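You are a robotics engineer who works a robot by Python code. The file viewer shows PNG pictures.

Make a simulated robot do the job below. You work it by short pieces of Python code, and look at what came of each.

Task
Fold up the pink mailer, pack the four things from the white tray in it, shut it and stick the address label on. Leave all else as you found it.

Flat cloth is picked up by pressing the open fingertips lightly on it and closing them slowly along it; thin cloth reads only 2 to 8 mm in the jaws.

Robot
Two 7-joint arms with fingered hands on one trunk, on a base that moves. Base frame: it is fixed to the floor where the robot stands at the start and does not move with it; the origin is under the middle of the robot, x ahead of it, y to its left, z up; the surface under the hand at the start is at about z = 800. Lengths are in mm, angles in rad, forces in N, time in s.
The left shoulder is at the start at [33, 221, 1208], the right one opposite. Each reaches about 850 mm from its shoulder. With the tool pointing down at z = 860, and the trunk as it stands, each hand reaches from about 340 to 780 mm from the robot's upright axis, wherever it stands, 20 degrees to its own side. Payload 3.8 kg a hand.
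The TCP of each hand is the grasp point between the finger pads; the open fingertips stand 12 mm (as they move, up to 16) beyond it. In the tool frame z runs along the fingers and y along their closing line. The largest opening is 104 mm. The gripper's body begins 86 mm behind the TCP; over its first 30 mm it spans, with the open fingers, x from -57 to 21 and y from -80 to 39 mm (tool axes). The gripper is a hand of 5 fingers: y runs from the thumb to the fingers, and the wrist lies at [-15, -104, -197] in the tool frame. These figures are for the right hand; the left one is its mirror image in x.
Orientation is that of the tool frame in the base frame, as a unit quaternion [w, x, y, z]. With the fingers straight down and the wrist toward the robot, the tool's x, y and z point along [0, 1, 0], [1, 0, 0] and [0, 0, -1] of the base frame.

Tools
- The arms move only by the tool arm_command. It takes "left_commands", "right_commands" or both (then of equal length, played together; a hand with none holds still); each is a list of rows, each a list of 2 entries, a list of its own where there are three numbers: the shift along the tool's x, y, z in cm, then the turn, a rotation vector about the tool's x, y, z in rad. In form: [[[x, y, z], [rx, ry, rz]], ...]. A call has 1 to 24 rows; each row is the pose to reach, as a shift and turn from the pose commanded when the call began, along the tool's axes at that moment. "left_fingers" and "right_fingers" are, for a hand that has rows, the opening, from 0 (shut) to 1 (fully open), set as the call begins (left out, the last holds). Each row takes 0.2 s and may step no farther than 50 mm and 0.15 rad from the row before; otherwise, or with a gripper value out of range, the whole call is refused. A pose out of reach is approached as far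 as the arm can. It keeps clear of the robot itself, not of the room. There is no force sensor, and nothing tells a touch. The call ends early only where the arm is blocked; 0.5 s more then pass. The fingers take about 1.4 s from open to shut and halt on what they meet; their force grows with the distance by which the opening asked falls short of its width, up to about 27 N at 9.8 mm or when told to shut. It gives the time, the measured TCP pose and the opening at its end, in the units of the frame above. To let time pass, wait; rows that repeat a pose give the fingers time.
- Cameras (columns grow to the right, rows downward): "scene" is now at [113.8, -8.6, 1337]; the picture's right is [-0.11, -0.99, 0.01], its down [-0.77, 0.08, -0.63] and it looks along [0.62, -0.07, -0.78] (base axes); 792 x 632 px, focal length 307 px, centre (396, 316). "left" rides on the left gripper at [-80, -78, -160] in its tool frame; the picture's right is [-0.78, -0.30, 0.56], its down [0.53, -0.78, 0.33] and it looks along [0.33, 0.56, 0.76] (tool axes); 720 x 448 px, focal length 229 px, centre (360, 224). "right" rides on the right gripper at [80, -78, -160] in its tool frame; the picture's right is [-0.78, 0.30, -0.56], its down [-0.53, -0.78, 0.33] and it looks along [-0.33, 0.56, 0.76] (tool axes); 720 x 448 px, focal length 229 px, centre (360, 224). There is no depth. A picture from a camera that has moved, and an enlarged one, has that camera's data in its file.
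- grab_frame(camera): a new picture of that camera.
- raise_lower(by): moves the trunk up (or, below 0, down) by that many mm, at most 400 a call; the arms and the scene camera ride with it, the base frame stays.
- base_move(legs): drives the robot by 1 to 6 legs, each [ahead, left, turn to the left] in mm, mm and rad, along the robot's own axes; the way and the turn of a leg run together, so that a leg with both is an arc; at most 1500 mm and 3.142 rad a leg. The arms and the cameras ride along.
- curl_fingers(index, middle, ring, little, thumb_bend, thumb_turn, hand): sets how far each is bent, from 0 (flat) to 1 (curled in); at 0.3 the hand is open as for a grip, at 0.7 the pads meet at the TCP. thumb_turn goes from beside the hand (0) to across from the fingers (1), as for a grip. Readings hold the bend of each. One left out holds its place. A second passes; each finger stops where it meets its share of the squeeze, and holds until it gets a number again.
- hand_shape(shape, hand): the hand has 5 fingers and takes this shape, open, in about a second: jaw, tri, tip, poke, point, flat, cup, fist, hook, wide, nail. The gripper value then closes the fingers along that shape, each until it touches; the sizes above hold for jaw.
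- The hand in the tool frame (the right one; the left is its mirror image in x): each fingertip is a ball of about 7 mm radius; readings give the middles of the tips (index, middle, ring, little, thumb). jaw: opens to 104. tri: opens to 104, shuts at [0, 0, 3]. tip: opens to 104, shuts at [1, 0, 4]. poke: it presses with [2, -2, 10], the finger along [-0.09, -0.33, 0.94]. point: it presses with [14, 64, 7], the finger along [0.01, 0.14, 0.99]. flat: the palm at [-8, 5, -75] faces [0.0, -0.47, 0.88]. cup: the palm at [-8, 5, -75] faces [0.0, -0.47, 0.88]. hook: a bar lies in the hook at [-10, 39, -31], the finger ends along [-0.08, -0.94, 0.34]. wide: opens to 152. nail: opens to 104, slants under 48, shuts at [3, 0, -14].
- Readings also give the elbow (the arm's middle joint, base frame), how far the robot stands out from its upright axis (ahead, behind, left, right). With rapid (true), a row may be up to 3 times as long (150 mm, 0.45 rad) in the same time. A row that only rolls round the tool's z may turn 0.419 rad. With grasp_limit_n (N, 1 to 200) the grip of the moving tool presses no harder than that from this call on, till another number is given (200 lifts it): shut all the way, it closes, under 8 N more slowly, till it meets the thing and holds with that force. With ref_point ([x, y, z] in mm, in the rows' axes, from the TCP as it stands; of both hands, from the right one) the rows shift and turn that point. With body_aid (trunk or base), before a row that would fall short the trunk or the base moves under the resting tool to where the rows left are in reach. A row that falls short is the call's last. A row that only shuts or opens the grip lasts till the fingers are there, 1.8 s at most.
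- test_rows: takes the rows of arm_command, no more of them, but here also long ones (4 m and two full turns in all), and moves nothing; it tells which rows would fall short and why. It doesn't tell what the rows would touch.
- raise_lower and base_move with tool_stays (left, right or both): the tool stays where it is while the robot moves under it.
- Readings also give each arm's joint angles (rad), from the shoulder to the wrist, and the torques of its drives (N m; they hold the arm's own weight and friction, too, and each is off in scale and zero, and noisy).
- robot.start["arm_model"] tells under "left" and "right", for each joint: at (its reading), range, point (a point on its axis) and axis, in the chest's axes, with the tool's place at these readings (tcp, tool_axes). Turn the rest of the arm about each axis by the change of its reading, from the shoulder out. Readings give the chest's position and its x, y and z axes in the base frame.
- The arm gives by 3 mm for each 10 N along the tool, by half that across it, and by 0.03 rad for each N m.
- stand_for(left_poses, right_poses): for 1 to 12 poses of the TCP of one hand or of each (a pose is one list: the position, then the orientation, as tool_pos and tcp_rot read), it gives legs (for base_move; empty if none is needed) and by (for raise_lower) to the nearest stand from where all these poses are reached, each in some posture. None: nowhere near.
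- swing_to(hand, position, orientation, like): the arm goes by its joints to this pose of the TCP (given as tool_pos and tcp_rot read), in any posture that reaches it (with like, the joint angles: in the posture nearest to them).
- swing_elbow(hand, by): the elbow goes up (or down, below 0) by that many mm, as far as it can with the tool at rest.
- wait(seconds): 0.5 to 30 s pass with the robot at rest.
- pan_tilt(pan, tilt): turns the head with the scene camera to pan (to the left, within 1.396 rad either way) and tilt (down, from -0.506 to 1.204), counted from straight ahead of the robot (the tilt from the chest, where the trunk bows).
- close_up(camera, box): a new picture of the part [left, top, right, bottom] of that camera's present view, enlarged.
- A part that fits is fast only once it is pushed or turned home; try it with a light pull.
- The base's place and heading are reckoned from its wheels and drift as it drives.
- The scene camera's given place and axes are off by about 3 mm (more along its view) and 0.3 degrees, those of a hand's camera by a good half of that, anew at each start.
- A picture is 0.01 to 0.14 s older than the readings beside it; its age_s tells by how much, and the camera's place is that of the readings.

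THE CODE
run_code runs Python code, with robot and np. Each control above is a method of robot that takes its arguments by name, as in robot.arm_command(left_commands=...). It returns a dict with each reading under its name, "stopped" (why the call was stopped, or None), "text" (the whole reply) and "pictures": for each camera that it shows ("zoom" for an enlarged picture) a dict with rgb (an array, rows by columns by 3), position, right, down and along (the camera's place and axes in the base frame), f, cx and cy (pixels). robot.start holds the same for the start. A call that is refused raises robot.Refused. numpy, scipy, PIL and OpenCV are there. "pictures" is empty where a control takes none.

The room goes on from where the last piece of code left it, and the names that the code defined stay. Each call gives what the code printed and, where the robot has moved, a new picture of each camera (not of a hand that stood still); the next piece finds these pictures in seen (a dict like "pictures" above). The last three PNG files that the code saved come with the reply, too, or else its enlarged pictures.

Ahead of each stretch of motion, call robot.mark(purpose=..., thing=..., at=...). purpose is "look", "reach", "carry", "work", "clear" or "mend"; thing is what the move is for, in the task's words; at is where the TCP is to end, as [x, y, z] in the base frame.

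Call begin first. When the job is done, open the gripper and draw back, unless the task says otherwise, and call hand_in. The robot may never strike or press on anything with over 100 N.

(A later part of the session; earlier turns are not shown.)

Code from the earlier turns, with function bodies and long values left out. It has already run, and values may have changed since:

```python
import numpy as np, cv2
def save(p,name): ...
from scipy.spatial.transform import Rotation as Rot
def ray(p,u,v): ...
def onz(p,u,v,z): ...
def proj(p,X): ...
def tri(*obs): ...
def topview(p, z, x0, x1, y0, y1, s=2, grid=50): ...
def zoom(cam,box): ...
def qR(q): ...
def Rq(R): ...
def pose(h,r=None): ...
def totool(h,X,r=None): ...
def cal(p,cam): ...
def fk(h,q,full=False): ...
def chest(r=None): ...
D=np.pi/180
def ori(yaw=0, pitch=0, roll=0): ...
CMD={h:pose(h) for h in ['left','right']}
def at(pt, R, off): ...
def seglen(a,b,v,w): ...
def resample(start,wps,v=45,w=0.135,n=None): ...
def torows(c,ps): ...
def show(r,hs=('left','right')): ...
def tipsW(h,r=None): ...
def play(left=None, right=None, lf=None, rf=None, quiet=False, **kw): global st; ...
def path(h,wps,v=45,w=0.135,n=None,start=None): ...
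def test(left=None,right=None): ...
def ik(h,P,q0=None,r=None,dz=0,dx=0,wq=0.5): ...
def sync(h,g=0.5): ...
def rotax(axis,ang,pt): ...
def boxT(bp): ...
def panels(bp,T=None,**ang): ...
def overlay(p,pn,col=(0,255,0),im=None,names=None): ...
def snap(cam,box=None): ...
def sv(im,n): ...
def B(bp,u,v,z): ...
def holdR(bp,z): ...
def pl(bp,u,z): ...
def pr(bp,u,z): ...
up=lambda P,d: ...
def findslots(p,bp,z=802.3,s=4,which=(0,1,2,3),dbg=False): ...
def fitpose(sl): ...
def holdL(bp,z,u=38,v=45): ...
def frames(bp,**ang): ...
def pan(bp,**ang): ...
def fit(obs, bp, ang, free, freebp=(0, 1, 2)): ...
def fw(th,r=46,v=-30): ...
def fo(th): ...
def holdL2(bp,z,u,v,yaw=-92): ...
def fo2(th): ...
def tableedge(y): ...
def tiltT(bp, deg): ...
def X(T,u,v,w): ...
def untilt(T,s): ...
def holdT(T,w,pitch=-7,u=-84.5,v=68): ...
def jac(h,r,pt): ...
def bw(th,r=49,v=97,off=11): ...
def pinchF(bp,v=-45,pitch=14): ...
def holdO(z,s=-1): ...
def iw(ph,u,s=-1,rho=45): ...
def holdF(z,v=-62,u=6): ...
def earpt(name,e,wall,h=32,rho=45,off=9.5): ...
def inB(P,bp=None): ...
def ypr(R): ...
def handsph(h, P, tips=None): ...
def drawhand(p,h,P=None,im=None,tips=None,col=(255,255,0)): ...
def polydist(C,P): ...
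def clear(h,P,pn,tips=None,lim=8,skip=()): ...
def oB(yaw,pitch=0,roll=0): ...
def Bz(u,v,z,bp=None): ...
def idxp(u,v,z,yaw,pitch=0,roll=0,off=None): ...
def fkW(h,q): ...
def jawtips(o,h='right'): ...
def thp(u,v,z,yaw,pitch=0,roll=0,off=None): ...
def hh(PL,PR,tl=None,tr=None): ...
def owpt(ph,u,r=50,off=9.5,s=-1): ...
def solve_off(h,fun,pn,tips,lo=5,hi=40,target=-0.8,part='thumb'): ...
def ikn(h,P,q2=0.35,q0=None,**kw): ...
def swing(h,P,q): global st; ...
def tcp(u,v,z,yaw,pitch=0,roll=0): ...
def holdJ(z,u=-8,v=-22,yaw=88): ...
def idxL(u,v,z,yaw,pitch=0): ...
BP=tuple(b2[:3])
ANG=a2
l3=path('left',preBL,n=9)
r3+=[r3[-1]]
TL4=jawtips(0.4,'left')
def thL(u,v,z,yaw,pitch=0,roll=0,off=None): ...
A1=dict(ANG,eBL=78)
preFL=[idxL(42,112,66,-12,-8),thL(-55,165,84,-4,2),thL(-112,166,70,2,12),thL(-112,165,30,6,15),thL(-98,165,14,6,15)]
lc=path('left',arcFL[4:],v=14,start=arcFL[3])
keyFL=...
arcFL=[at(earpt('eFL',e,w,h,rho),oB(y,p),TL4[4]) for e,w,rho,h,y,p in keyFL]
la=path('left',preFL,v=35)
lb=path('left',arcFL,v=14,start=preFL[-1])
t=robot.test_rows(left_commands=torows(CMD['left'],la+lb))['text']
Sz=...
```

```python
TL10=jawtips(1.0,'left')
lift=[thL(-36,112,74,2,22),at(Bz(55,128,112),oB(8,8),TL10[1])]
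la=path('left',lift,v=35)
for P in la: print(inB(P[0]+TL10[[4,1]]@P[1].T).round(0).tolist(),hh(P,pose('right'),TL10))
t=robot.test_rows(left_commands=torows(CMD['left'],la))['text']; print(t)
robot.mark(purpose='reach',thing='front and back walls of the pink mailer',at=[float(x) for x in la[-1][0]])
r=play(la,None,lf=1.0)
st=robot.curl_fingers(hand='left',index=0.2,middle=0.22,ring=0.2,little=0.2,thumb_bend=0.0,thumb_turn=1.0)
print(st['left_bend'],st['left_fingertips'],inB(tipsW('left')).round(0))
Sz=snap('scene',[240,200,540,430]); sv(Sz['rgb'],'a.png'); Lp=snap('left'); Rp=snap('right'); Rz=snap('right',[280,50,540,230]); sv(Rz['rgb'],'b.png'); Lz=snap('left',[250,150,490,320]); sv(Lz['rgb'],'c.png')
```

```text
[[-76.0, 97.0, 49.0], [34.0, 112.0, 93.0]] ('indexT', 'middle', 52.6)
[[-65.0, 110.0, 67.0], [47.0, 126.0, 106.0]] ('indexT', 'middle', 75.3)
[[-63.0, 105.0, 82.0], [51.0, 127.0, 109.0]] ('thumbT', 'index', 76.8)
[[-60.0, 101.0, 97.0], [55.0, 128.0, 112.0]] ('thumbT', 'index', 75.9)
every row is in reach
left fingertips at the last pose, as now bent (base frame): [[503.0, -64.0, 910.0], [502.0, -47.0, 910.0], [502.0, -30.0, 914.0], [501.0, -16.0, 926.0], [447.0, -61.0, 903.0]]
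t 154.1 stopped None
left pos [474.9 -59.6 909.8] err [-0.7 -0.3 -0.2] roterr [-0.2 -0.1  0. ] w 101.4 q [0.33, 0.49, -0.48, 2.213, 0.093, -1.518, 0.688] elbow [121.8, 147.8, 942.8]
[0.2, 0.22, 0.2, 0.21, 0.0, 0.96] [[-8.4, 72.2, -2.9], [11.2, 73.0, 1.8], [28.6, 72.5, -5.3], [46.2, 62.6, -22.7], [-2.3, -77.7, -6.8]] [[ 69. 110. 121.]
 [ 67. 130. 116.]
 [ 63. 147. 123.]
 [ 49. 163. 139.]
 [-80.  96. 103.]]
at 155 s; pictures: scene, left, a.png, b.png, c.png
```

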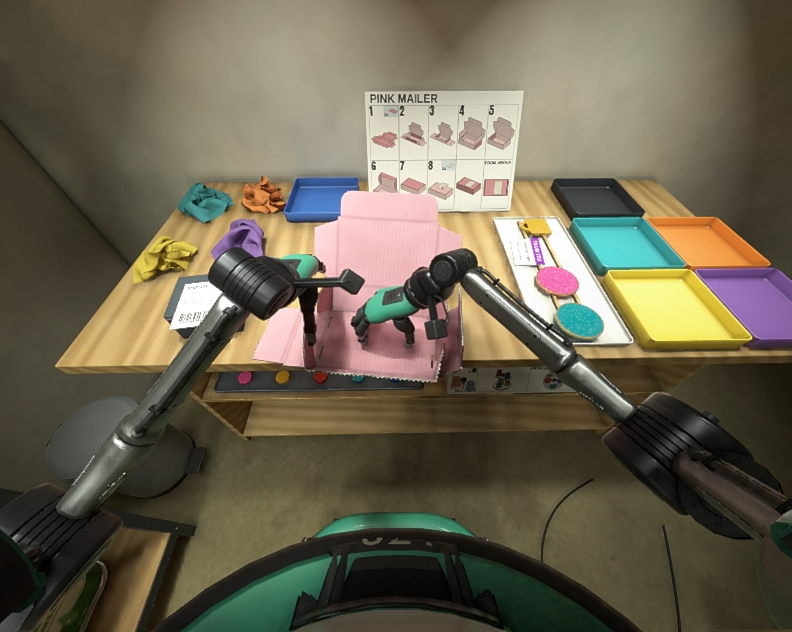

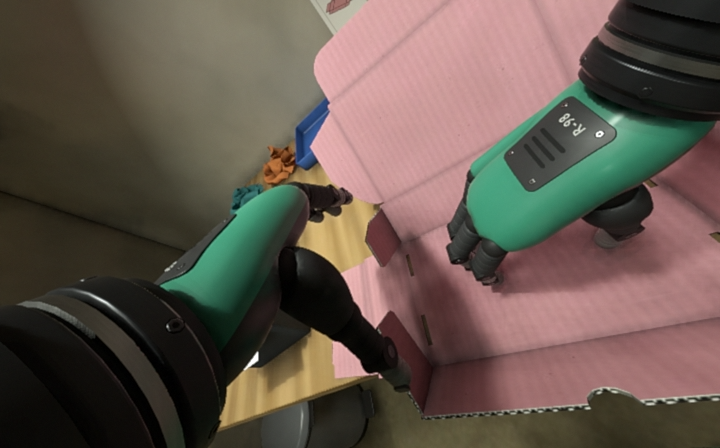

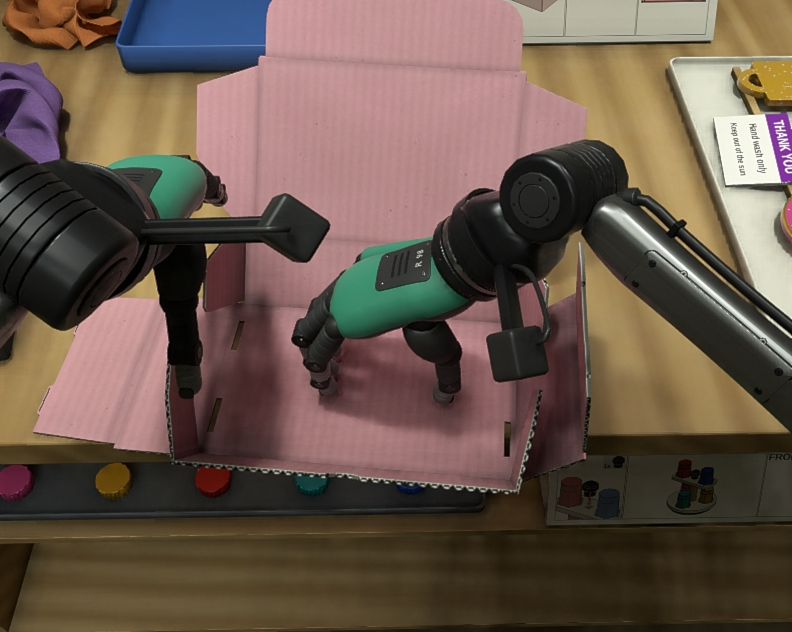

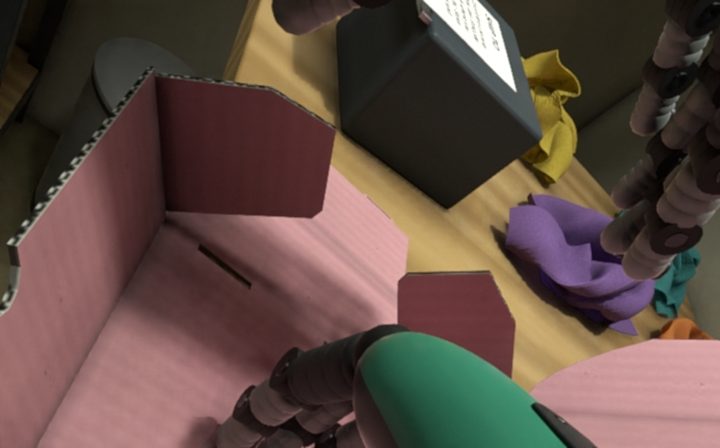

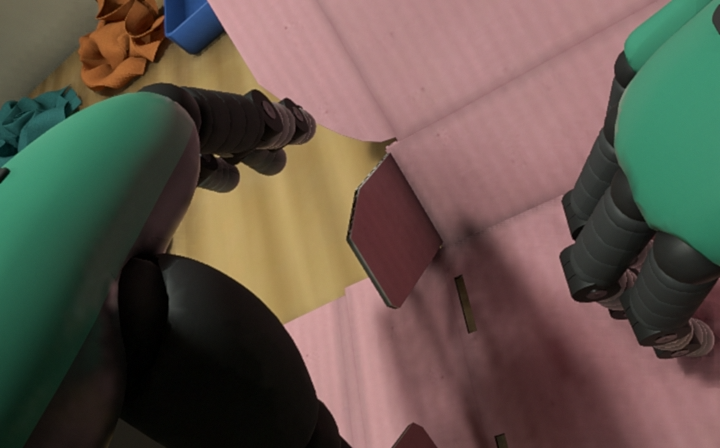

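```python
obs=[(Sz,507,439,'floor',-37.6,-109.5),(Sz,237.5,335,'floor',37.6,109.5),(Sz,215,414.5,'floor',-37.6,109.5),(Lz,465,304,'floor',37.6,109.5),(Rz,225,266,'floor',-37.6,109.5),(Lp,426.5,330,'floor',-37.6,109.5),
     (Lz,388,152,'eBL',128,112.5),(Lz,356,192,'eBL',125.5,154),(Lz,348,240,'eBL',113,179),(Lz,389,307,'eBL',77.5,179),(Rz,489,272,'eBL',113,179),(Rz,515,320,'eBL',125.5,154),(Rz,407,273,'eBL',77.5,179),(Sz,208,311,'eBL',77.5,179),
     (Rz,334,128,'eFL',-113,179),(Rz,272,88,'eFL',-125.5,154),(Rz,323,210,'eFL',-77,179),(Rz,151,69,'F',-130.5,112.5),(Sz,173,461,'F',-130.5,112.5),(Sz,518,492,'F',-130.5,-112.5),(Sz,527,72,'lid',268,-104.5),(Sz,259,56,'lid',268,104.5),(Sz,33,433,'iL',-66,238.5)]
b2,a2=fit(obs,BP,dict(ANG,eBL=75,eFL=78),['B','eBL','eFL','lid','F'])
BP=tuple(b2[:3]); ANG=a2
print(inB(tri((Lz,356,192),(Rz,515,320))[0]),tri((Lz,356,192),(Rz,515,320))[1],inB(pan(BP,**ANG)['eBL']).round(1))
sv(drawhand(Lz,'left',im=overlay(Lz,pan(BP,**ANG))),'a.png'); sv(drawhand(Rz,'left',im=overlay(Rz,pan(BP,**ANG))),'b.png')
```

```text
bp [ 467.  -167.7   -5.3  802.3    0.     0. ] {'B': 50.9, 'eBL': 77.8, 'eFL': 75.0, 'lid': -1.4, 'F': 54.8} res [0.8 0.2 0.5 1.9 4.1 2.1 2.1 1.3 1.8 3.  2.2 2.6 1.2 5.4 2.5 1.4 1.6 2.8
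 2.4 1.1 0.9 1.1 0.4]
[[ 74.06225902 122.66558504  67.17575364]] [1.8, 1.8] [[ 72.9 112.5   2.3]
 [ 25.5 125.7  40.9]
 [ 24.7 126.6  46.1]
 [ 47.1 126.6  73.6]
 [ 73.9 121.3  67.9]
 [107.  112.5  44.2]]
at 155 s; pictures: a.png, b.png
```

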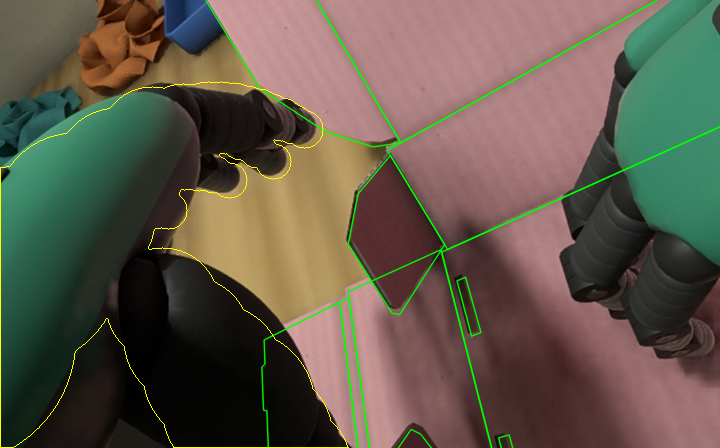

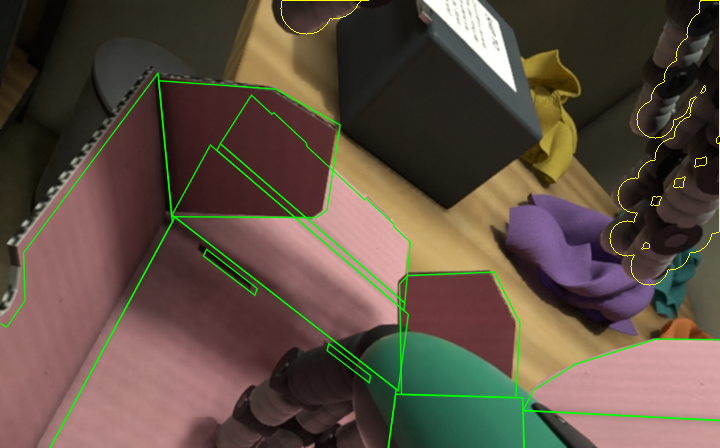

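```python
st=robot.curl_fingers(hand='left',index=0.1,middle=0.11,ring=0.1,little=0.1)
TLW=np.array(st['left_fingertips']); print(st['left_bend'],TLW.tolist())
def earTop(w,off=6.0,rho=35):
    P=X(frames(BP,B=w,eBL=77.0)['eBL'],71+54.9+off,112.5+rho,0); return P
keyW=[(51,14,-2),(51,6,-2),(60,5.5,-2),(70,5,-1),(80,5,2),(86,5,7),(90,5,11),(91,3,12)]
arcW=[at(earTop(w,o),oB(4,p),TLW[1]) for w,o,p in keyW]
for P,k in zip(arcW,keyW):
    pn=pan(BP,**dict(ANG,B=k[0])); print(k,inB(P[0]+TLW[[1,0,4]]@P[1].T).round(0).tolist(),clear('left',P,pn,TLW,lim=8),hh(P,pose('right'),TLW),clear('right',pose('right'),pn,skip=('floor',)))
la=path('left',[up(arcW[0],10),arcW[0],arcW[1]],v=14); lb=path('left',arcW[2:],v=9,w=0.06,start=arcW[1]); print(len(la),len(lb)); test(la+lb)
```

```text
[0.18, 0.11, 0.1, 0.12, 0.0, 0.96] [[-8.2, 74.5, -5.1], [11.0, 91.1, -5.5], [30.7, 86.0, -12.6], [49.9, 67.8, -27.5], [-2.0, -78.6, -7.6]]
(51, 14, -2) [[88.0, 120.0, 75.0], [73.0, 100.0, 75.0], [-80.0, 96.0, 83.0]] {'eBL': ('middleT', 5.6)} ('indexT', 'ring', 68.3) {}
(51, 6, -2) [[83.0, 120.0, 69.0], [68.0, 100.0, 69.0], [-85.0, 96.0, 77.0]] {'eBL': ('middleT', -2.4)} ('indexT', 'ring', 64.4) {}
(60, 5.5, -2) [[72.0, 120.0, 69.0], [56.0, 100.0, 70.0], [-97.0, 96.0, 77.0]] {'eBL': ('middleT', -2.9)} ('indexT', 'ring', 59.0) {}
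(70, 5, -1) [[59.0, 120.0, 68.0], [44.0, 100.0, 68.0], [-109.0, 96.0, 73.0]] {'eBL': ('middleT', -3.4)} ('indexT', 'ring', 54.0) {}
(80, 5, 2) [[48.0, 120.0, 65.0], [33.0, 100.0, 64.0], [-121.0, 96.0, 61.0]] {'eBL': ('middleT', -3.4)} ('indexT', 'middle', 47.7) {}
(86, 5, 7) [[41.0, 120.0, 62.0], [26.0, 100.0, 60.0], [-126.0, 96.0, 44.0]] {'eBL': ('middleT', -3.4)} ('indexT', 'middle', 44.5) {}
(90, 5, 11) [[37.0, 120.0, 60.0], [22.0, 100.0, 56.0], [-129.0, 96.0, 30.0]] {'F': ('thumb', 6.6), 'eBL': ('middleT', -3.4)} ('index', 'middle', 42.6) {}
(91, 3, 12) [[36.0, 120.0, 57.0], [21.0, 100.0, 53.0], [-129.0, 96.0, 24.0]] {'F': ('thumb', 5.2), 'eBL': ('middleT', -5.4)} ('index', 'middle', 41.8) {}
4 8
every row is in reach
left fingertips at the last pose, as now bent (base frame): [[496.0, -70.0, 855.0], [513.0, -51.0, 860.0], [507.0, -31.0, 866.0], [487.0, -13.0, 877.0], [346.0, -61.0, 826.0]]
at 156 s; pictures: scene
```

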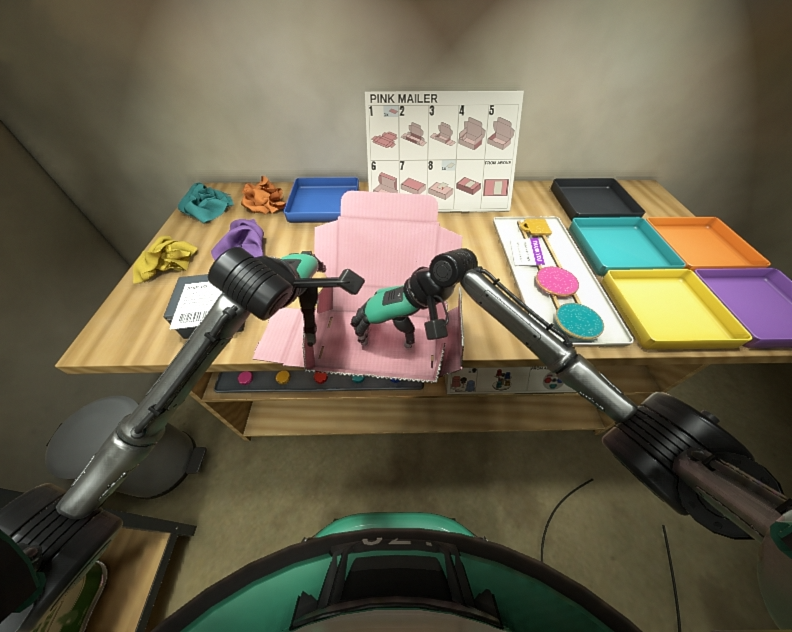

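```python
robot.mark(purpose='reach',thing='back wall of the pink mailer (by its left ear)',at=[float(x) for x in la[-1][0]])
r=play(la,None)
print(st['left_bend'],st['left_fingertips'],inB(tipsW('left')).round(1))
Lz=snap('left',[270,150,410,260]); Rz=snap('right',[400,120,520,210]); Sz=snap('scene',[280,260,370,340]); sv(Lz['rgb'],'a.png'); sv(Rz['rgb'],'b.png'); sv(Sz['rgb'],'c.png')
```

```text
t 157.4 stopped None
left pos [468.8 -64.1 869.6] err [-0.4  0.4  0.8] roterr [ 0.3 -0.2  0.4] w 137.9 q [0.358, 0.464, -0.487, 2.089, 0.22, -1.546, 0.607] elbow [131.3, 141.5, 941.9]
[0.18, 0.11, 0.1, 0.06, 0.01, 0.96] [[-8.2, 74.5, -5.1], [11.0, 91.1, -5.5], [30.7, 86.0, -12.6], [51.1, 71.9, -30.9], [-2.0, -78.6, -7.6]] [[ 67.2 100.8  70. ]
 [ 82.3 121.3  70. ]
 [ 75.9 140.5  77.4]
 [ 60.9 159.7  96.2]
 [-85.8  95.4  77.3]]
at 157 s; pictures: scene, left, a.png, b.png, c.png
```

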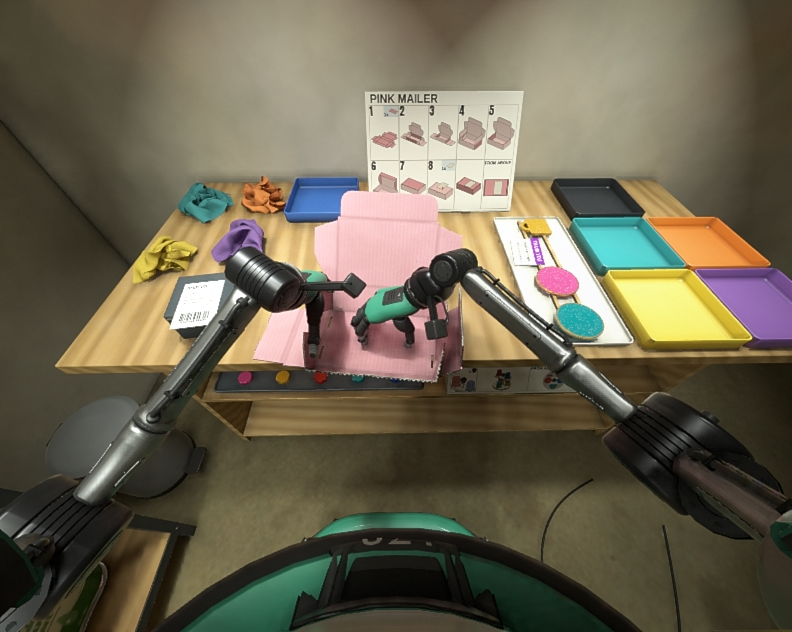

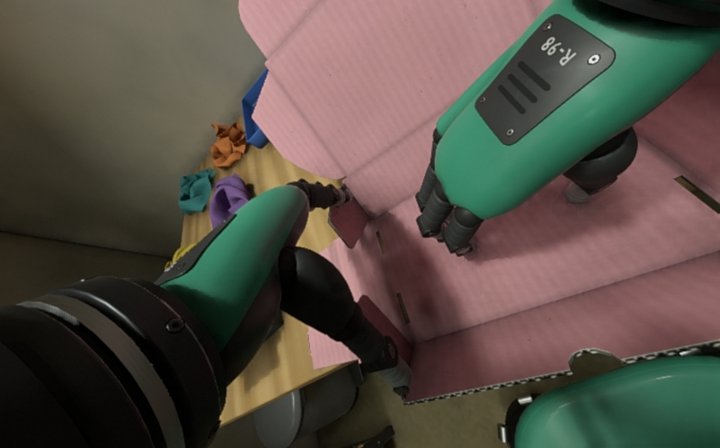

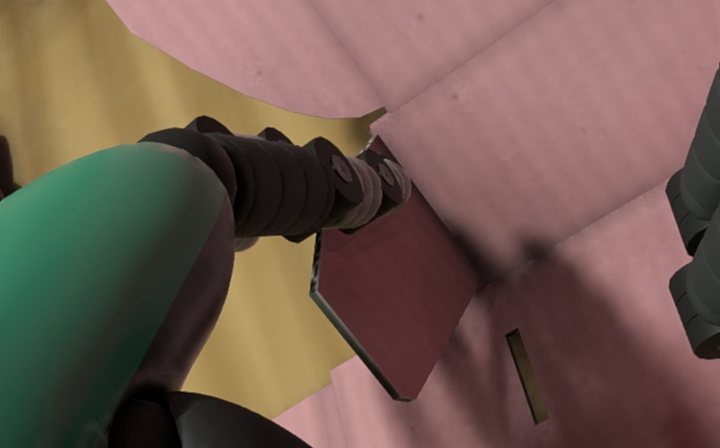

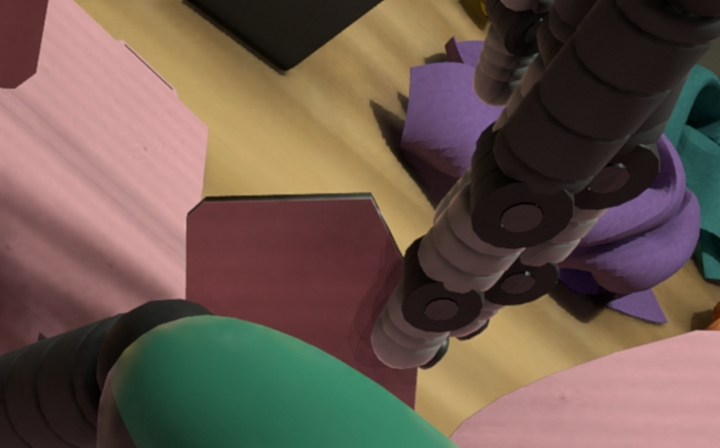

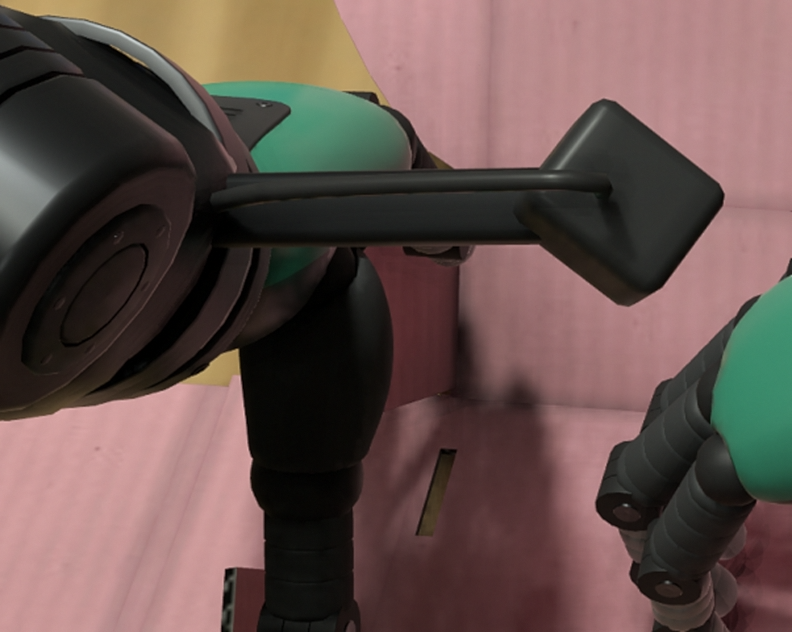

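```python
robot.mark(purpose='work',thing='back wall of the pink mailer',at=[float(x) for x in lb[-1][0]])
r=play(lb,None)
print(st['left_bend'],st['left_fingertips'],inB(tipsW('left')).round(1))
Lz=snap('left',[270,150,450,290]); Rz=snap('right',[280,50,540,230]); Sz=snap('scene',[240,200,540,430]); sv(Lz['rgb'],'a.png'); sv(Rz['rgb'],'b.png'); sv(Sz['rgb'],'c.png')
```

```text
t 159.4 stopped None
left pos [424.9 -59.2 834.9] err [-0.8  1.  -0.4] roterr [ 0.2 -0.4  0.4] w 138.3 q [0.019, 0.613, -0.52, 2.279, -0.103, -1.21, 0.798] elbow [44.2, 176.4, 945.5]
[0.18, 0.11, 0.1, 0.06, 0.01, 0.96] [[-8.1, 73.5, -4.5], [10.7, 90.9, -6.3], [30.7, 86.0, -12.6], [51.1, 71.9, -30.9], [-2.0, -78.6, -7.6]] [[  19.2  101.4   52.8]
 [  34.3  121.4   58.3]
 [  26.7  140.9   63.5]
 [   7.5  159.8   78.4]
 [-130.    96.2   23.1]]
at 159 s; pictures: scene, left, a.png, b.png, c.png
```

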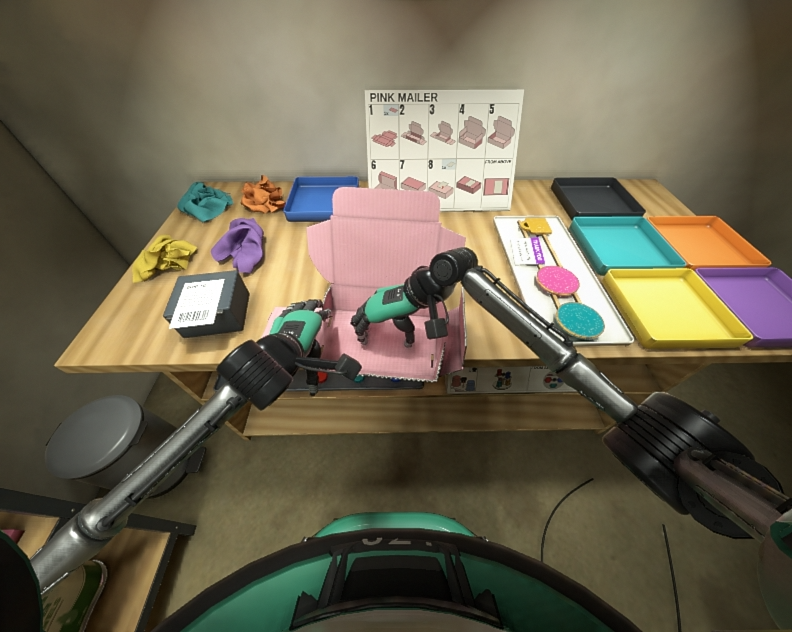

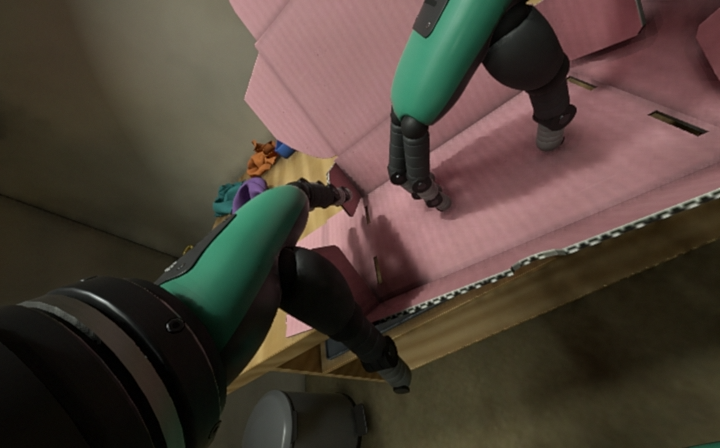

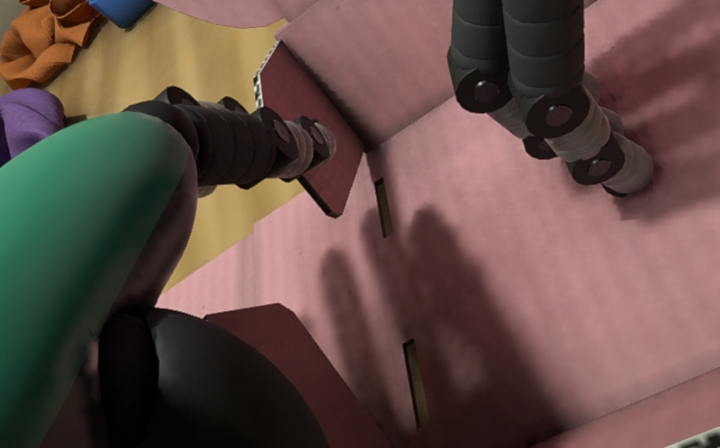

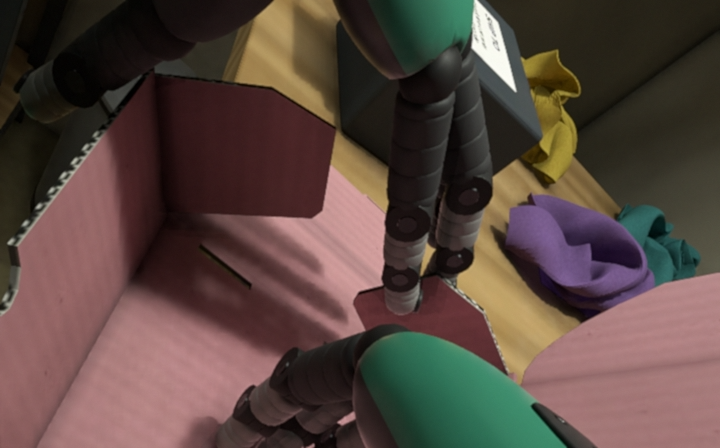

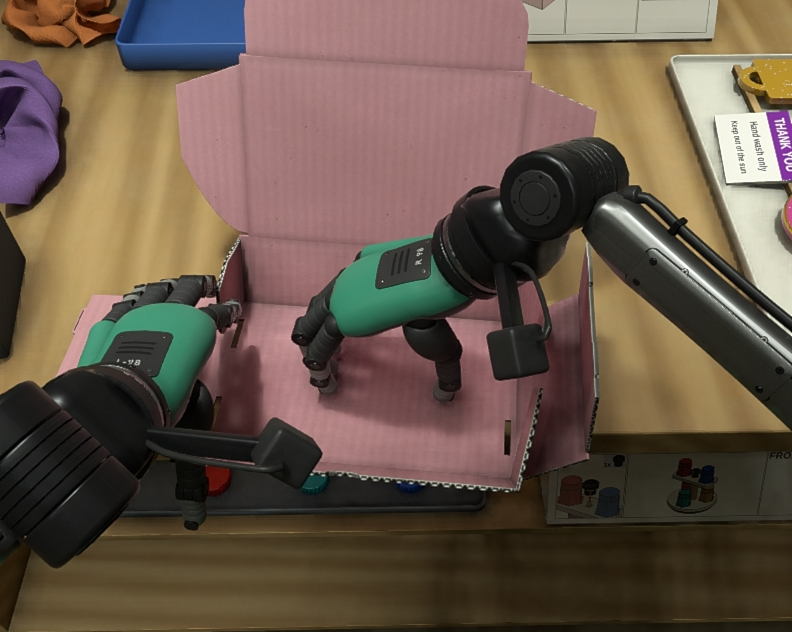

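```python
obs=[(Lz,279,40,'eBL',128,112.5),(Lz,256,80,'eBL',125.5,154),(Lz,333,216,'eBL',77.5,179),(Rz,484,313,'eBL',125.5,154),(Rz,506,372,'eBL',128,112.5),(Rz,358,293,'eBL',77.5,179),(Rz,451,277,'eBL',113,179),(Sz,240,237,'eBL',128,112.5),(Sz,531,73,'lid',268,-104.5),(Sz,240,54,'lid',268,104.5)]
b2,a2=fit(obs,BP,ANG,['B','eBL','lid'],freebp=())
print(inB(pan(BP,**a2)['eBL']).round(1))
sv(drawhand(Rz,'left',im=overlay(Rz,pan(BP,**a2))),'a.png')
sv(snap('right',[390,130,480,200])['rgb'],'b.png'); sv(snap('scene',[300,285,350,325])['rgb'],'c.png')
print(st['left_joint torques'] if 'left_joint torques' in st else [k for k in st.keys()])
```

```text
bp [ 467.  -167.7   -5.3  802.3    0.     0. ] {'B': 67.0, 'eBL': 89.6, 'lid': -3.5} res [1.2 0.9 1.  2.2 4.4 1.9 3.5 1.7 1.2 1.1]
[[ 72.2 112.5   2.8]
 [ 14.6 112.9  27.2]
 [ 12.3 112.9  32. ]
 [ 26.2 112.9  64.6]
 [ 54.1 112.8  66.4]
 [ 93.3 112.5  52.5]]
[7.93, 1.99, 3.12, 7.33, -0.73, 0.37, 0.0]
at 160 s; pictures: a.png, b.png, c.png
```

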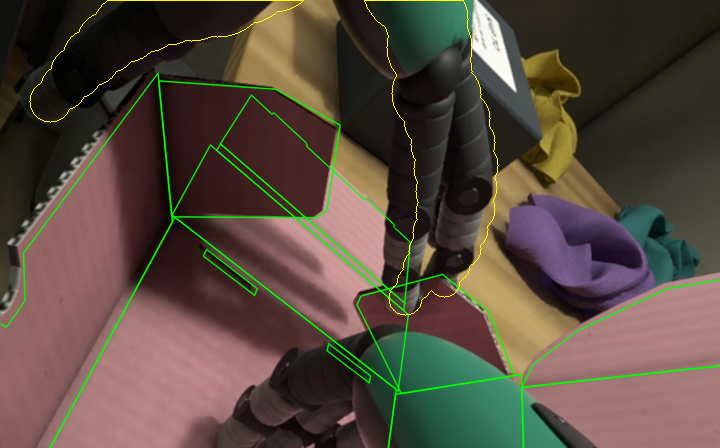

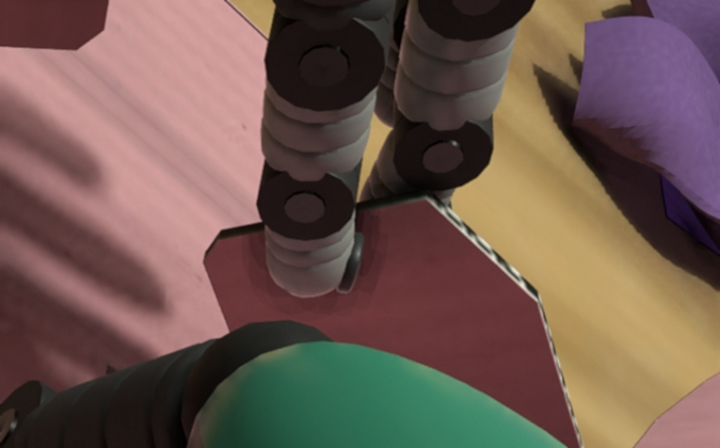

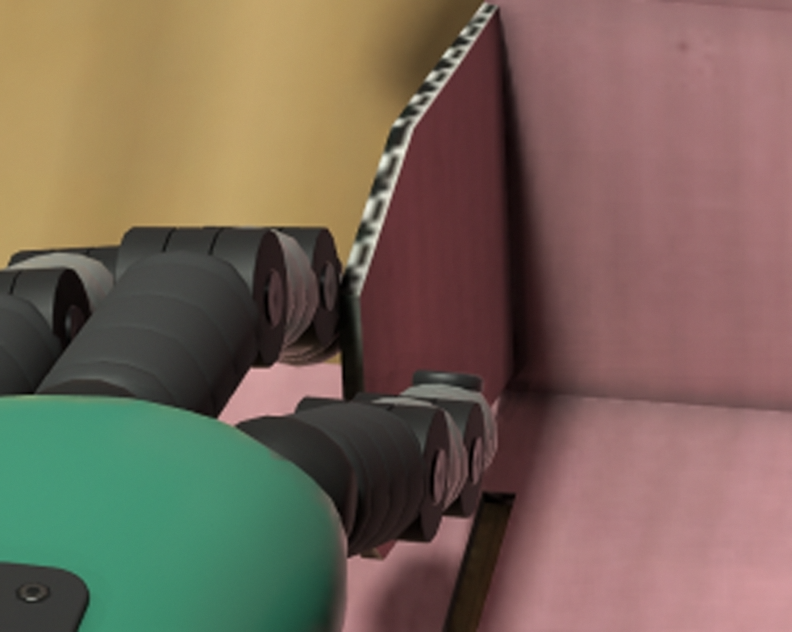

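```python
ANG=dict(ANG,B=66,eBL=79)
def oH(tilt=0,swing=0,roll=-83):
    # level left hand pointing to -v; tilt>0 raises the finger side; swing>0 brings the wrist toward the robot
    return Rot.from_euler('z',(BP[2]+swing)*D).as_matrix()@Rot.from_euler('y',-tilt*D).as_matrix()@ori(0,0,roll)
wp=[(CMD['left'][0]+[3,0,22],oB(4,8)),tcp(-36,112,92,4,4,-5),tcp(-26,135,118,3,2,-42),(Bz(-22,152,95),oH(8,4))]
la=path('left',wp,v=40,w=0.14); print(len(la))
disp={'top':np.array([[601,137,870],[493,118,870],[476,233,870],[579,251,870.]]),'label':np.array([[572,152,870],[458,133,870],[446,209,870],[560,228,870.]]),
      'side':np.array([[601,137,870],[493,118,870],[493,118,800],[601,137,800.]]),'front':np.array([[476,233,870],[493,118,870],[493,118,800],[476,233,800.]])}
q=None
fin=(Bz(0,104,62),oH(0,4))
for P in la+[fin]:
    q,e,pts=ik('left',P,q); print(q.round(2),round(e,1),pts[3].round(0),clear('left',P,pan(BP,**ANG),TLW),clear('left',P,disp,TLW,lim=40),hh(P,pose('right'),TLW))
print(ikn('left',fin,0.45)); test(la+[fin])
```

```text
12
[ 0.15  0.6  -0.45  2.3   0.14 -1.39  0.71] 0.0 [ 76. 173. 945.] {} {} ('indexT', 'middle', 55.3)
[ 0.19  0.6  -0.34  2.29  0.34 -1.42  0.68] 0.0 [ 88. 175. 948.] {} {} ('indexT', 'middle', 73.4)
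[ 0.14  0.6  -0.23  2.28  0.49 -1.34  0.65] 0.0 [ 74. 179. 948.] {} {} ('indexT', 'middle', 81.3)
[ 0.09  0.59 -0.12  2.25  0.65 -1.26  0.62] 0.0 [ 63. 180. 947.] {} {} ('indexT', 'middle', 89.2)
[ 0.05  0.58 -0.03  2.21  0.8  -1.2   0.56] 0.0 [ 54. 178. 945.] {} {} ('indexT', 'middle', 97.1)
[ 0.02  0.55  0.04  2.16  0.96 -1.16  0.5 ] 0.0 [ 47. 173. 942.] {} {} ('indexT', 'middle', 104.9)
[-0.01  0.51  0.1   2.1   1.11 -1.12  0.41] 0.0 [ 39. 165. 937.] {} {} ('indexT', 'middle', 109.9)
[-0.03  0.46  0.15  2.02  1.26 -1.08  0.29] 0.0 [ 32. 152. 930.] {} {} ('indexT', 'middle', 112.1)
[-0.04  0.4   0.19  1.93  1.41 -1.08  0.16] 0.0 [ 29. 137. 923.] {} {} ('indexT', 'middle', 114.4)
[-0.03  0.34  0.23  1.84  1.55 -1.1   0.05] 0.0 [ 30. 122. 916.] {} {} ('indexT', 'middle', 117.0)
[-0.01  0.28  0.26  1.73  1.67 -1.15 -0.05] 0.0 [ 35. 107. 911.] {} {'top': ('palm', 30.5), 'label': ('palm', 25.2), 'side': ('palm', 30.5), 'front': ('palm', 30.5)} ('indexT', 'middle', 119.9)
[ 0.02  0.23  0.28  1.62  1.78 -1.2  -0.14] 0.0 [ 44.  93. 907.] {} {'top': ('palm', 26.2), 'label': ('palm', 14.6), 'side': ('palm', 26.2), 'front': ('palm', 26.2)} ('indexT', 'middle', 122.6)
[ 0.06  0.18  0.16  1.57  1.65 -1.11 -0.03] 0.0 [ 54.  77. 904.] {'B': ('middleT', -2.7), 'lid': ('middleT', 5.5), 'eFL': ('thumb', -8.4), 'eBL': ('middleT', -4.5), 'oL': ('littleT', 7.4), 'dL': ('middleT', 1.1)} {'label': ('wrist', 21.3)} ('indexT', 'ring', 79.1)
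(array([ 0.04554933,  0.44934914, -0.07287681,  1.57082714,  1.9556858 ,
       -0.87679163, -0.09664574]), 2.545790134019759e-05, array([[  35.4616    ,  -49.95236   , 1191.28253   ],
       [  35.3788    ,   19.04764   , 1191.28943   ],
       [  31.56508217,   57.12638525, 1112.46208725],
       [  51.9940998 ,  144.03323027,  926.21972616],
       [ 155.05081894,  150.10666509,  891.22562948],
       [ 376.90399635,  135.80480432,  873.40216934],
       [ 408.95000457,   91.46412982,  868.06459834]]))
every row is in reach
left fingertips at the last pose, as now bent (base frame): [[550.0, -62.0, 874.0], [567.0, -59.0, 854.0], [562.0, -49.0, 835.0], [549.0, -29.0, 817.0], [397.0, -55.0, 867.0]]
at 160 s; pictures: scene
```

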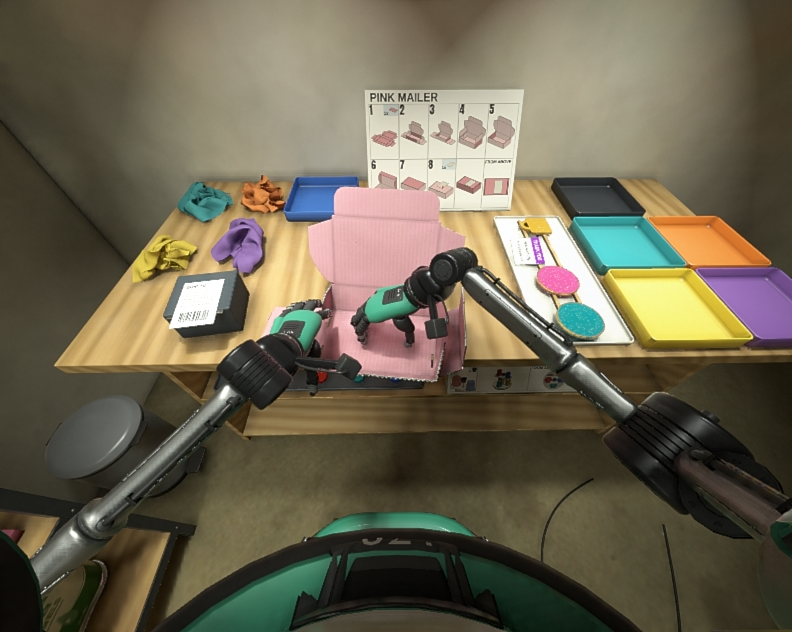

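```python
wp=[(CMD['left'][0]+[3,0,22],oB(4,8)),tcp(-36,112,92,4,4,-5),tcp(-26,130,120,3,2,-42),(Bz(-24,140,108),oH(8,5))]
la=path('left',wp,v=40,w=0.14); print(len(la),[clear('left',P,dict(pan(BP,**ANG),**disp),TLW,lim=22) for P in la[-3:]])
robot.mark(purpose='mend',thing='front and back walls of the pink mailer (ear slipped off the fingertip)',at=[float(x) for x in la[-1][0]])
r=play(la,None)
st=robot.hand_shape(shape='tri',hand='left'); print(st['left_bend'],st['left_fingertips'],inB(tipsW('left')).round(0))
Lp=snap('left'); Rz=snap('right',[280,30,560,230]); Sz=snap('scene',[220,200,520,430]); sv(Rz['rgb'],'b.png'); sv(Sz['rgb'],'c.png')
```

```text
12 [{}, {}, {}]
t 162.5 stopped None
left pos [454.8 -25.6 910.3] err [-1.3  0.5  0. ] roterr [-0.  -0.7  0.2] w 138.8 q [-0.037, 0.272, 0.223, 1.709, 1.826, -1.096, -0.12] elbow [26.5, 103.0, 910.6]
[0.3, 0.29, 0.91, 0.93, 0.34, 1.0] [[-8.8, 57.9, 3.4], [10.0, 59.7, 4.4], [25.2, -7.0, -49.4], [37.4, -7.7, -55.4], [-0.3, -58.8, 1.0]] [[ 31. 141. 125.]
 [ 35. 143. 107.]
 [-34. 192.  89.]
 [-34. 200.  77.]
 [-83. 134. 100.]]
at 163 s; pictures: scene, left, b.png, c.png
```

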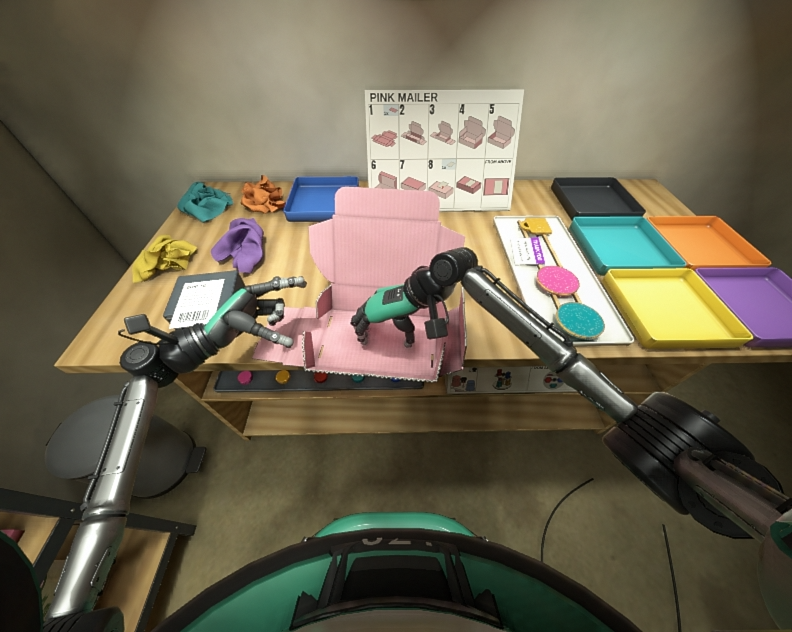

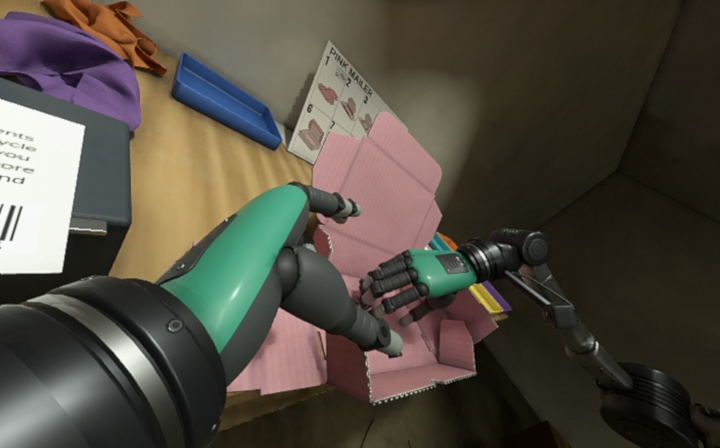

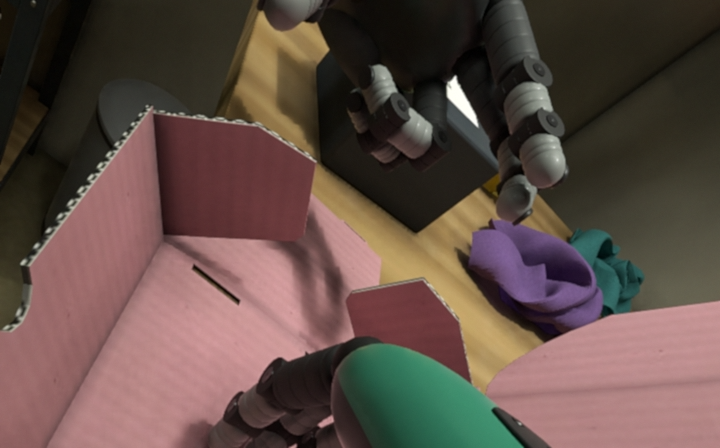

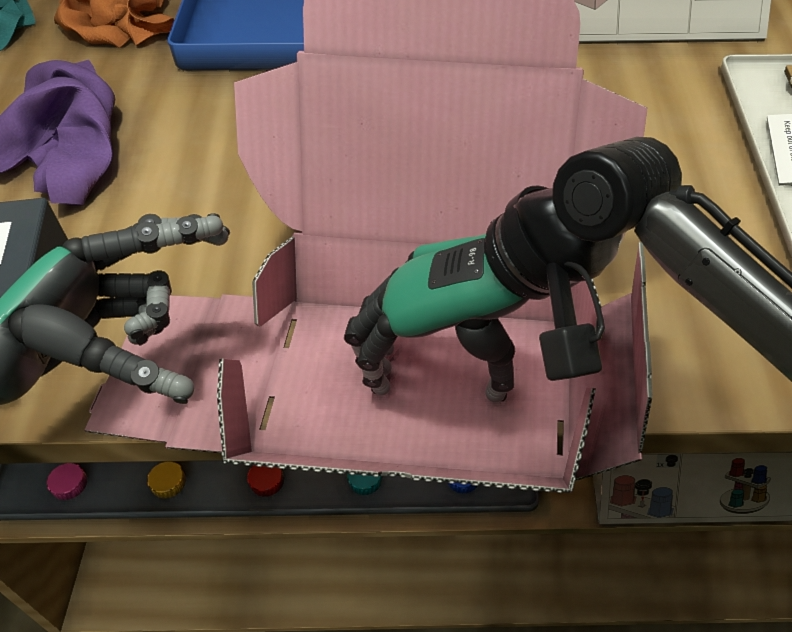

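```python
obs=[(Sz,560.5,437.5,'floor',-37.6,-109.5),(Sz,290,334,'floor',37.6,109.5),(Sz,267.5,413,'floor',-37.6,109.5),(Rz,216,285,'floor',-37.6,109.5),
     (Sz,293,236,'eBL',128,112.5),(Sz,253,281,'eBL',113,179),(Sz,258,324,'eBL',77.5,179),(Rz,424,279,'eBL',113,179),(Rz,459,320,'eBL',125.5,154),(Rz,352,292,'eBL',77.5,179),
     (Sz,221,360,'eFL',-113,179),(Rz,316,162,'eFL',-113,179),(Rz,258,124,'eFL',-125.5,154),(Rz,148,106,'F',-130.5,112.5),(Sz,224,460,'F',-130.5,112.5),(Sz,571,490,'F',-130.5,-112.5),(Lp,373,404,'F',-130.5,112.5),(Sz,583,71,'lid',268,-104.5),(Sz,298,53,'lid',268,104.5),(Sz,85,431,'iL',-66,238.5),
     (Sz,643,456,'oR',-72.5,-175.5),(Sz,593,389,'eFR',-113,-179),(Sz,651,398,'iR',-50,-241)]
b2,a2=fit(obs,BP,ANG,['B','eBL','eFL','lid','F','oR','tR','eFR'])
BP=tuple(b2[:3]); ANG=a2
sv(overlay(Sz,pan(BP,**ANG)),'a.png')
TT=np.array(st['left_fingertips'])
def tritips(o):
    t=TT.copy(); j=jawtips(o,'left'); j1=jawtips(1,'left')
    for i in (0,1,4): t[i]=TT[i]+j[i]-j1[i]
    return t
# wall angle that a hand pose forces (rigid fingers)
def forced(P,tips,side):
    C,Rr,N=handsph('left',P,tips); m=np.array([n.startswith('thumb') if side=='F' else n.startswith(('middle','index')) for n in N])
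    for w in np.arange(50,100,1.):
        Q=pan(BP,**dict(ANG,**{side:w}))['e%sL'%side]
        if (polydist(C[m],Q)-Rr[m]).min()>-0.3: return w
    return 100
keyG=[(-24,98,84,10,1.0),(-26,96,78,9,1.0),(-14,96,77,6,1.0),(-2,96,73,3,1.0),(0,96,69,1,0.8),(0,96,65,0,0.66),(0,96,61,0,0.6)]
for u,v,z,t,o in keyG:
    P=(Bz(u,v,z),oH(t,2)); tp=tritips(o); C,Rr,N=handsph('left',P,tp)
    print(inB(P[0]+tp[[4,1]]@P[1].T).round(0).tolist(),'F',forced(P,tp,'F'),'B',forced(P,tp,'B'),'low',(C[:,2]-Rr).min().round(0),hh(P,pose('right'),tp),clear('left',P,disp,tp,lim=40))
```

```text
bp [ 466.3 -167.9   -5.4  802.3    0.     0. ] {'B': 62.5, 'eBL': 79.5, 'eFL': 78.1, 'lid': -2.5, 'F': 54.8, 'oR': 42.1, 'tR': 52.7, 'eFR': 80.7} res [ 0.8  0.2  0.8  3.3  0.5  1.1  2.5  1.3  1.7  1.9  0.7  1.4  1.6  2.9
  2.1  2.1  2.5  1.   0.7  1.2  2.7  0.4 13.9]
[[-82.0, 95.0, 74.0], [37.0, 97.0, 84.0]] F 50.0 B 50.0 low 841.0 ('middleT', 'middle', 51.5) {'label': ('wrist', 37.4)}
[[-84.0, 93.0, 69.0], [35.0, 95.0, 77.0]] F 53.0 B 50.0 low 836.0 ('middleT', 'middle', 46.6) {'label': ('wrist', 39.9)}
[[-72.0, 93.0, 71.0], [47.0, 95.0, 73.0]] F 59.0 B 58.0 low 834.0 ('middleT', 'ring', 50.8) {'label': ('wrist', 31.9)}
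[[-61.0, 93.0, 70.0], [58.0, 95.0, 66.0]] F 66.0 B 70.0 low 828.0 ('middleT', 'ring', 54.2) {'label': ('wrist', 23.9)}
[[-48.0, 93.0, 68.0], [50.0, 95.0, 59.0]] F 72.0 B 100 low 824.0 ('middleT', 'ring', 49.0) {'label': ('wrist', 22.1)}
[[-41.0, 93.0, 65.0], [42.0, 94.0, 55.0]] F 81.0 B 100 low 819.0 ('middleT', 'middle', 45.6) {'label': ('wrist', 21.9)}
[[-38.0, 93.0, 61.0], [39.0, 94.0, 51.0]] F 87.0 B 100 low 815.0 ('middleT', 'middle', 43.6) {'label': ('wrist', 21.8)}
at 163 s; pictures: a.png
```

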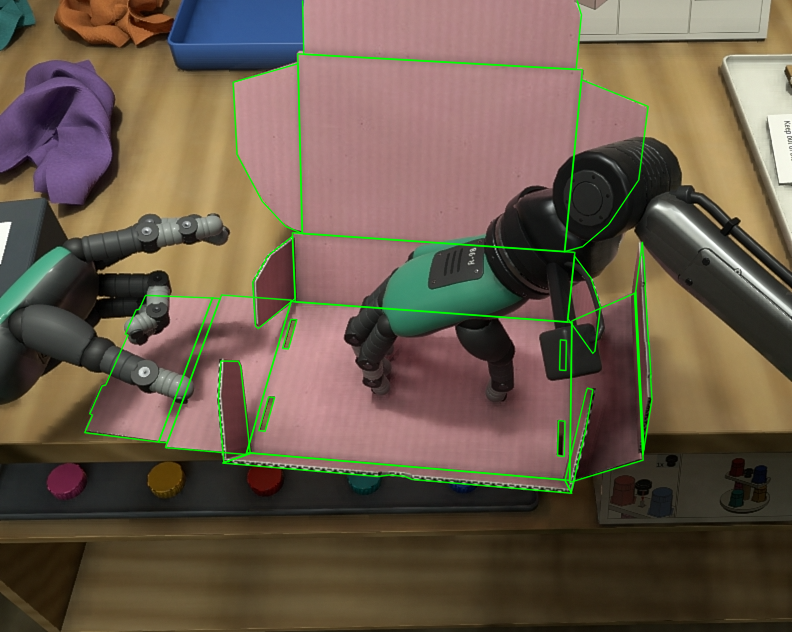

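```python
G=lambda u,v,z,t,s=4:(Bz(u,v,z),oH(t,s))
la=path('left',[G(-28,112,96,10),G(-30,95,84,10),G(-29,94,78,9),G(-15,94,77,6),G(-2,94,73,3)],v=14); print(len(la))
t=robot.test_rows(left_commands=torows(CMD['left'],la))['text']; print(t)
robot.mark(purpose='work',thing='front and back walls of the pink mailer',at=[float(x) for x in la[-1][0]])
r=play(la,None)
print(st['left_fingertips'],inB(tipsW('left')).round(1))
Rz=snap('right',[280,50,540,230]); Sz=snap('scene',[260,260,420,390]); sv(Rz['rgb'],'b.png'); sv(Sz['rgb'],'c.png')
```

```text
7
every row is in reach
left fingertips at the last pose, as now bent (base frame): [[530.0, -80.0, 887.0], [533.0, -79.0, 869.0], [467.0, -22.0, 856.0], [467.0, -13.0, 845.0], [413.0, -74.0, 871.0]]
t 165.3 stopped None
left pos [471.9 -72.9 876.8] err [-1.2  1.3  1.5] roterr [-0.  -0.9  0. ] w 98.9 q [0.028, 0.248, 0.091, 1.611, 1.763, -1.019, -0.101] elbow [47.9, 93.6, 907.0]
[[-8.8, 57.9, 3.4], [6.2, 58.4, 4.2], [25.1, -8.3, -55.9], [36.5, -7.6, -62.0], [-0.3, -58.8, 1.0]] [[ 54.   94.7  86.7]
 [ 55.5  95.9  71.8]
 [-14.5 153.   55.9]
 [-13.6 160.6  45.4]
 [-61.8  90.   70.7]]
at 165 s; pictures: scene, left, b.png, c.png
```

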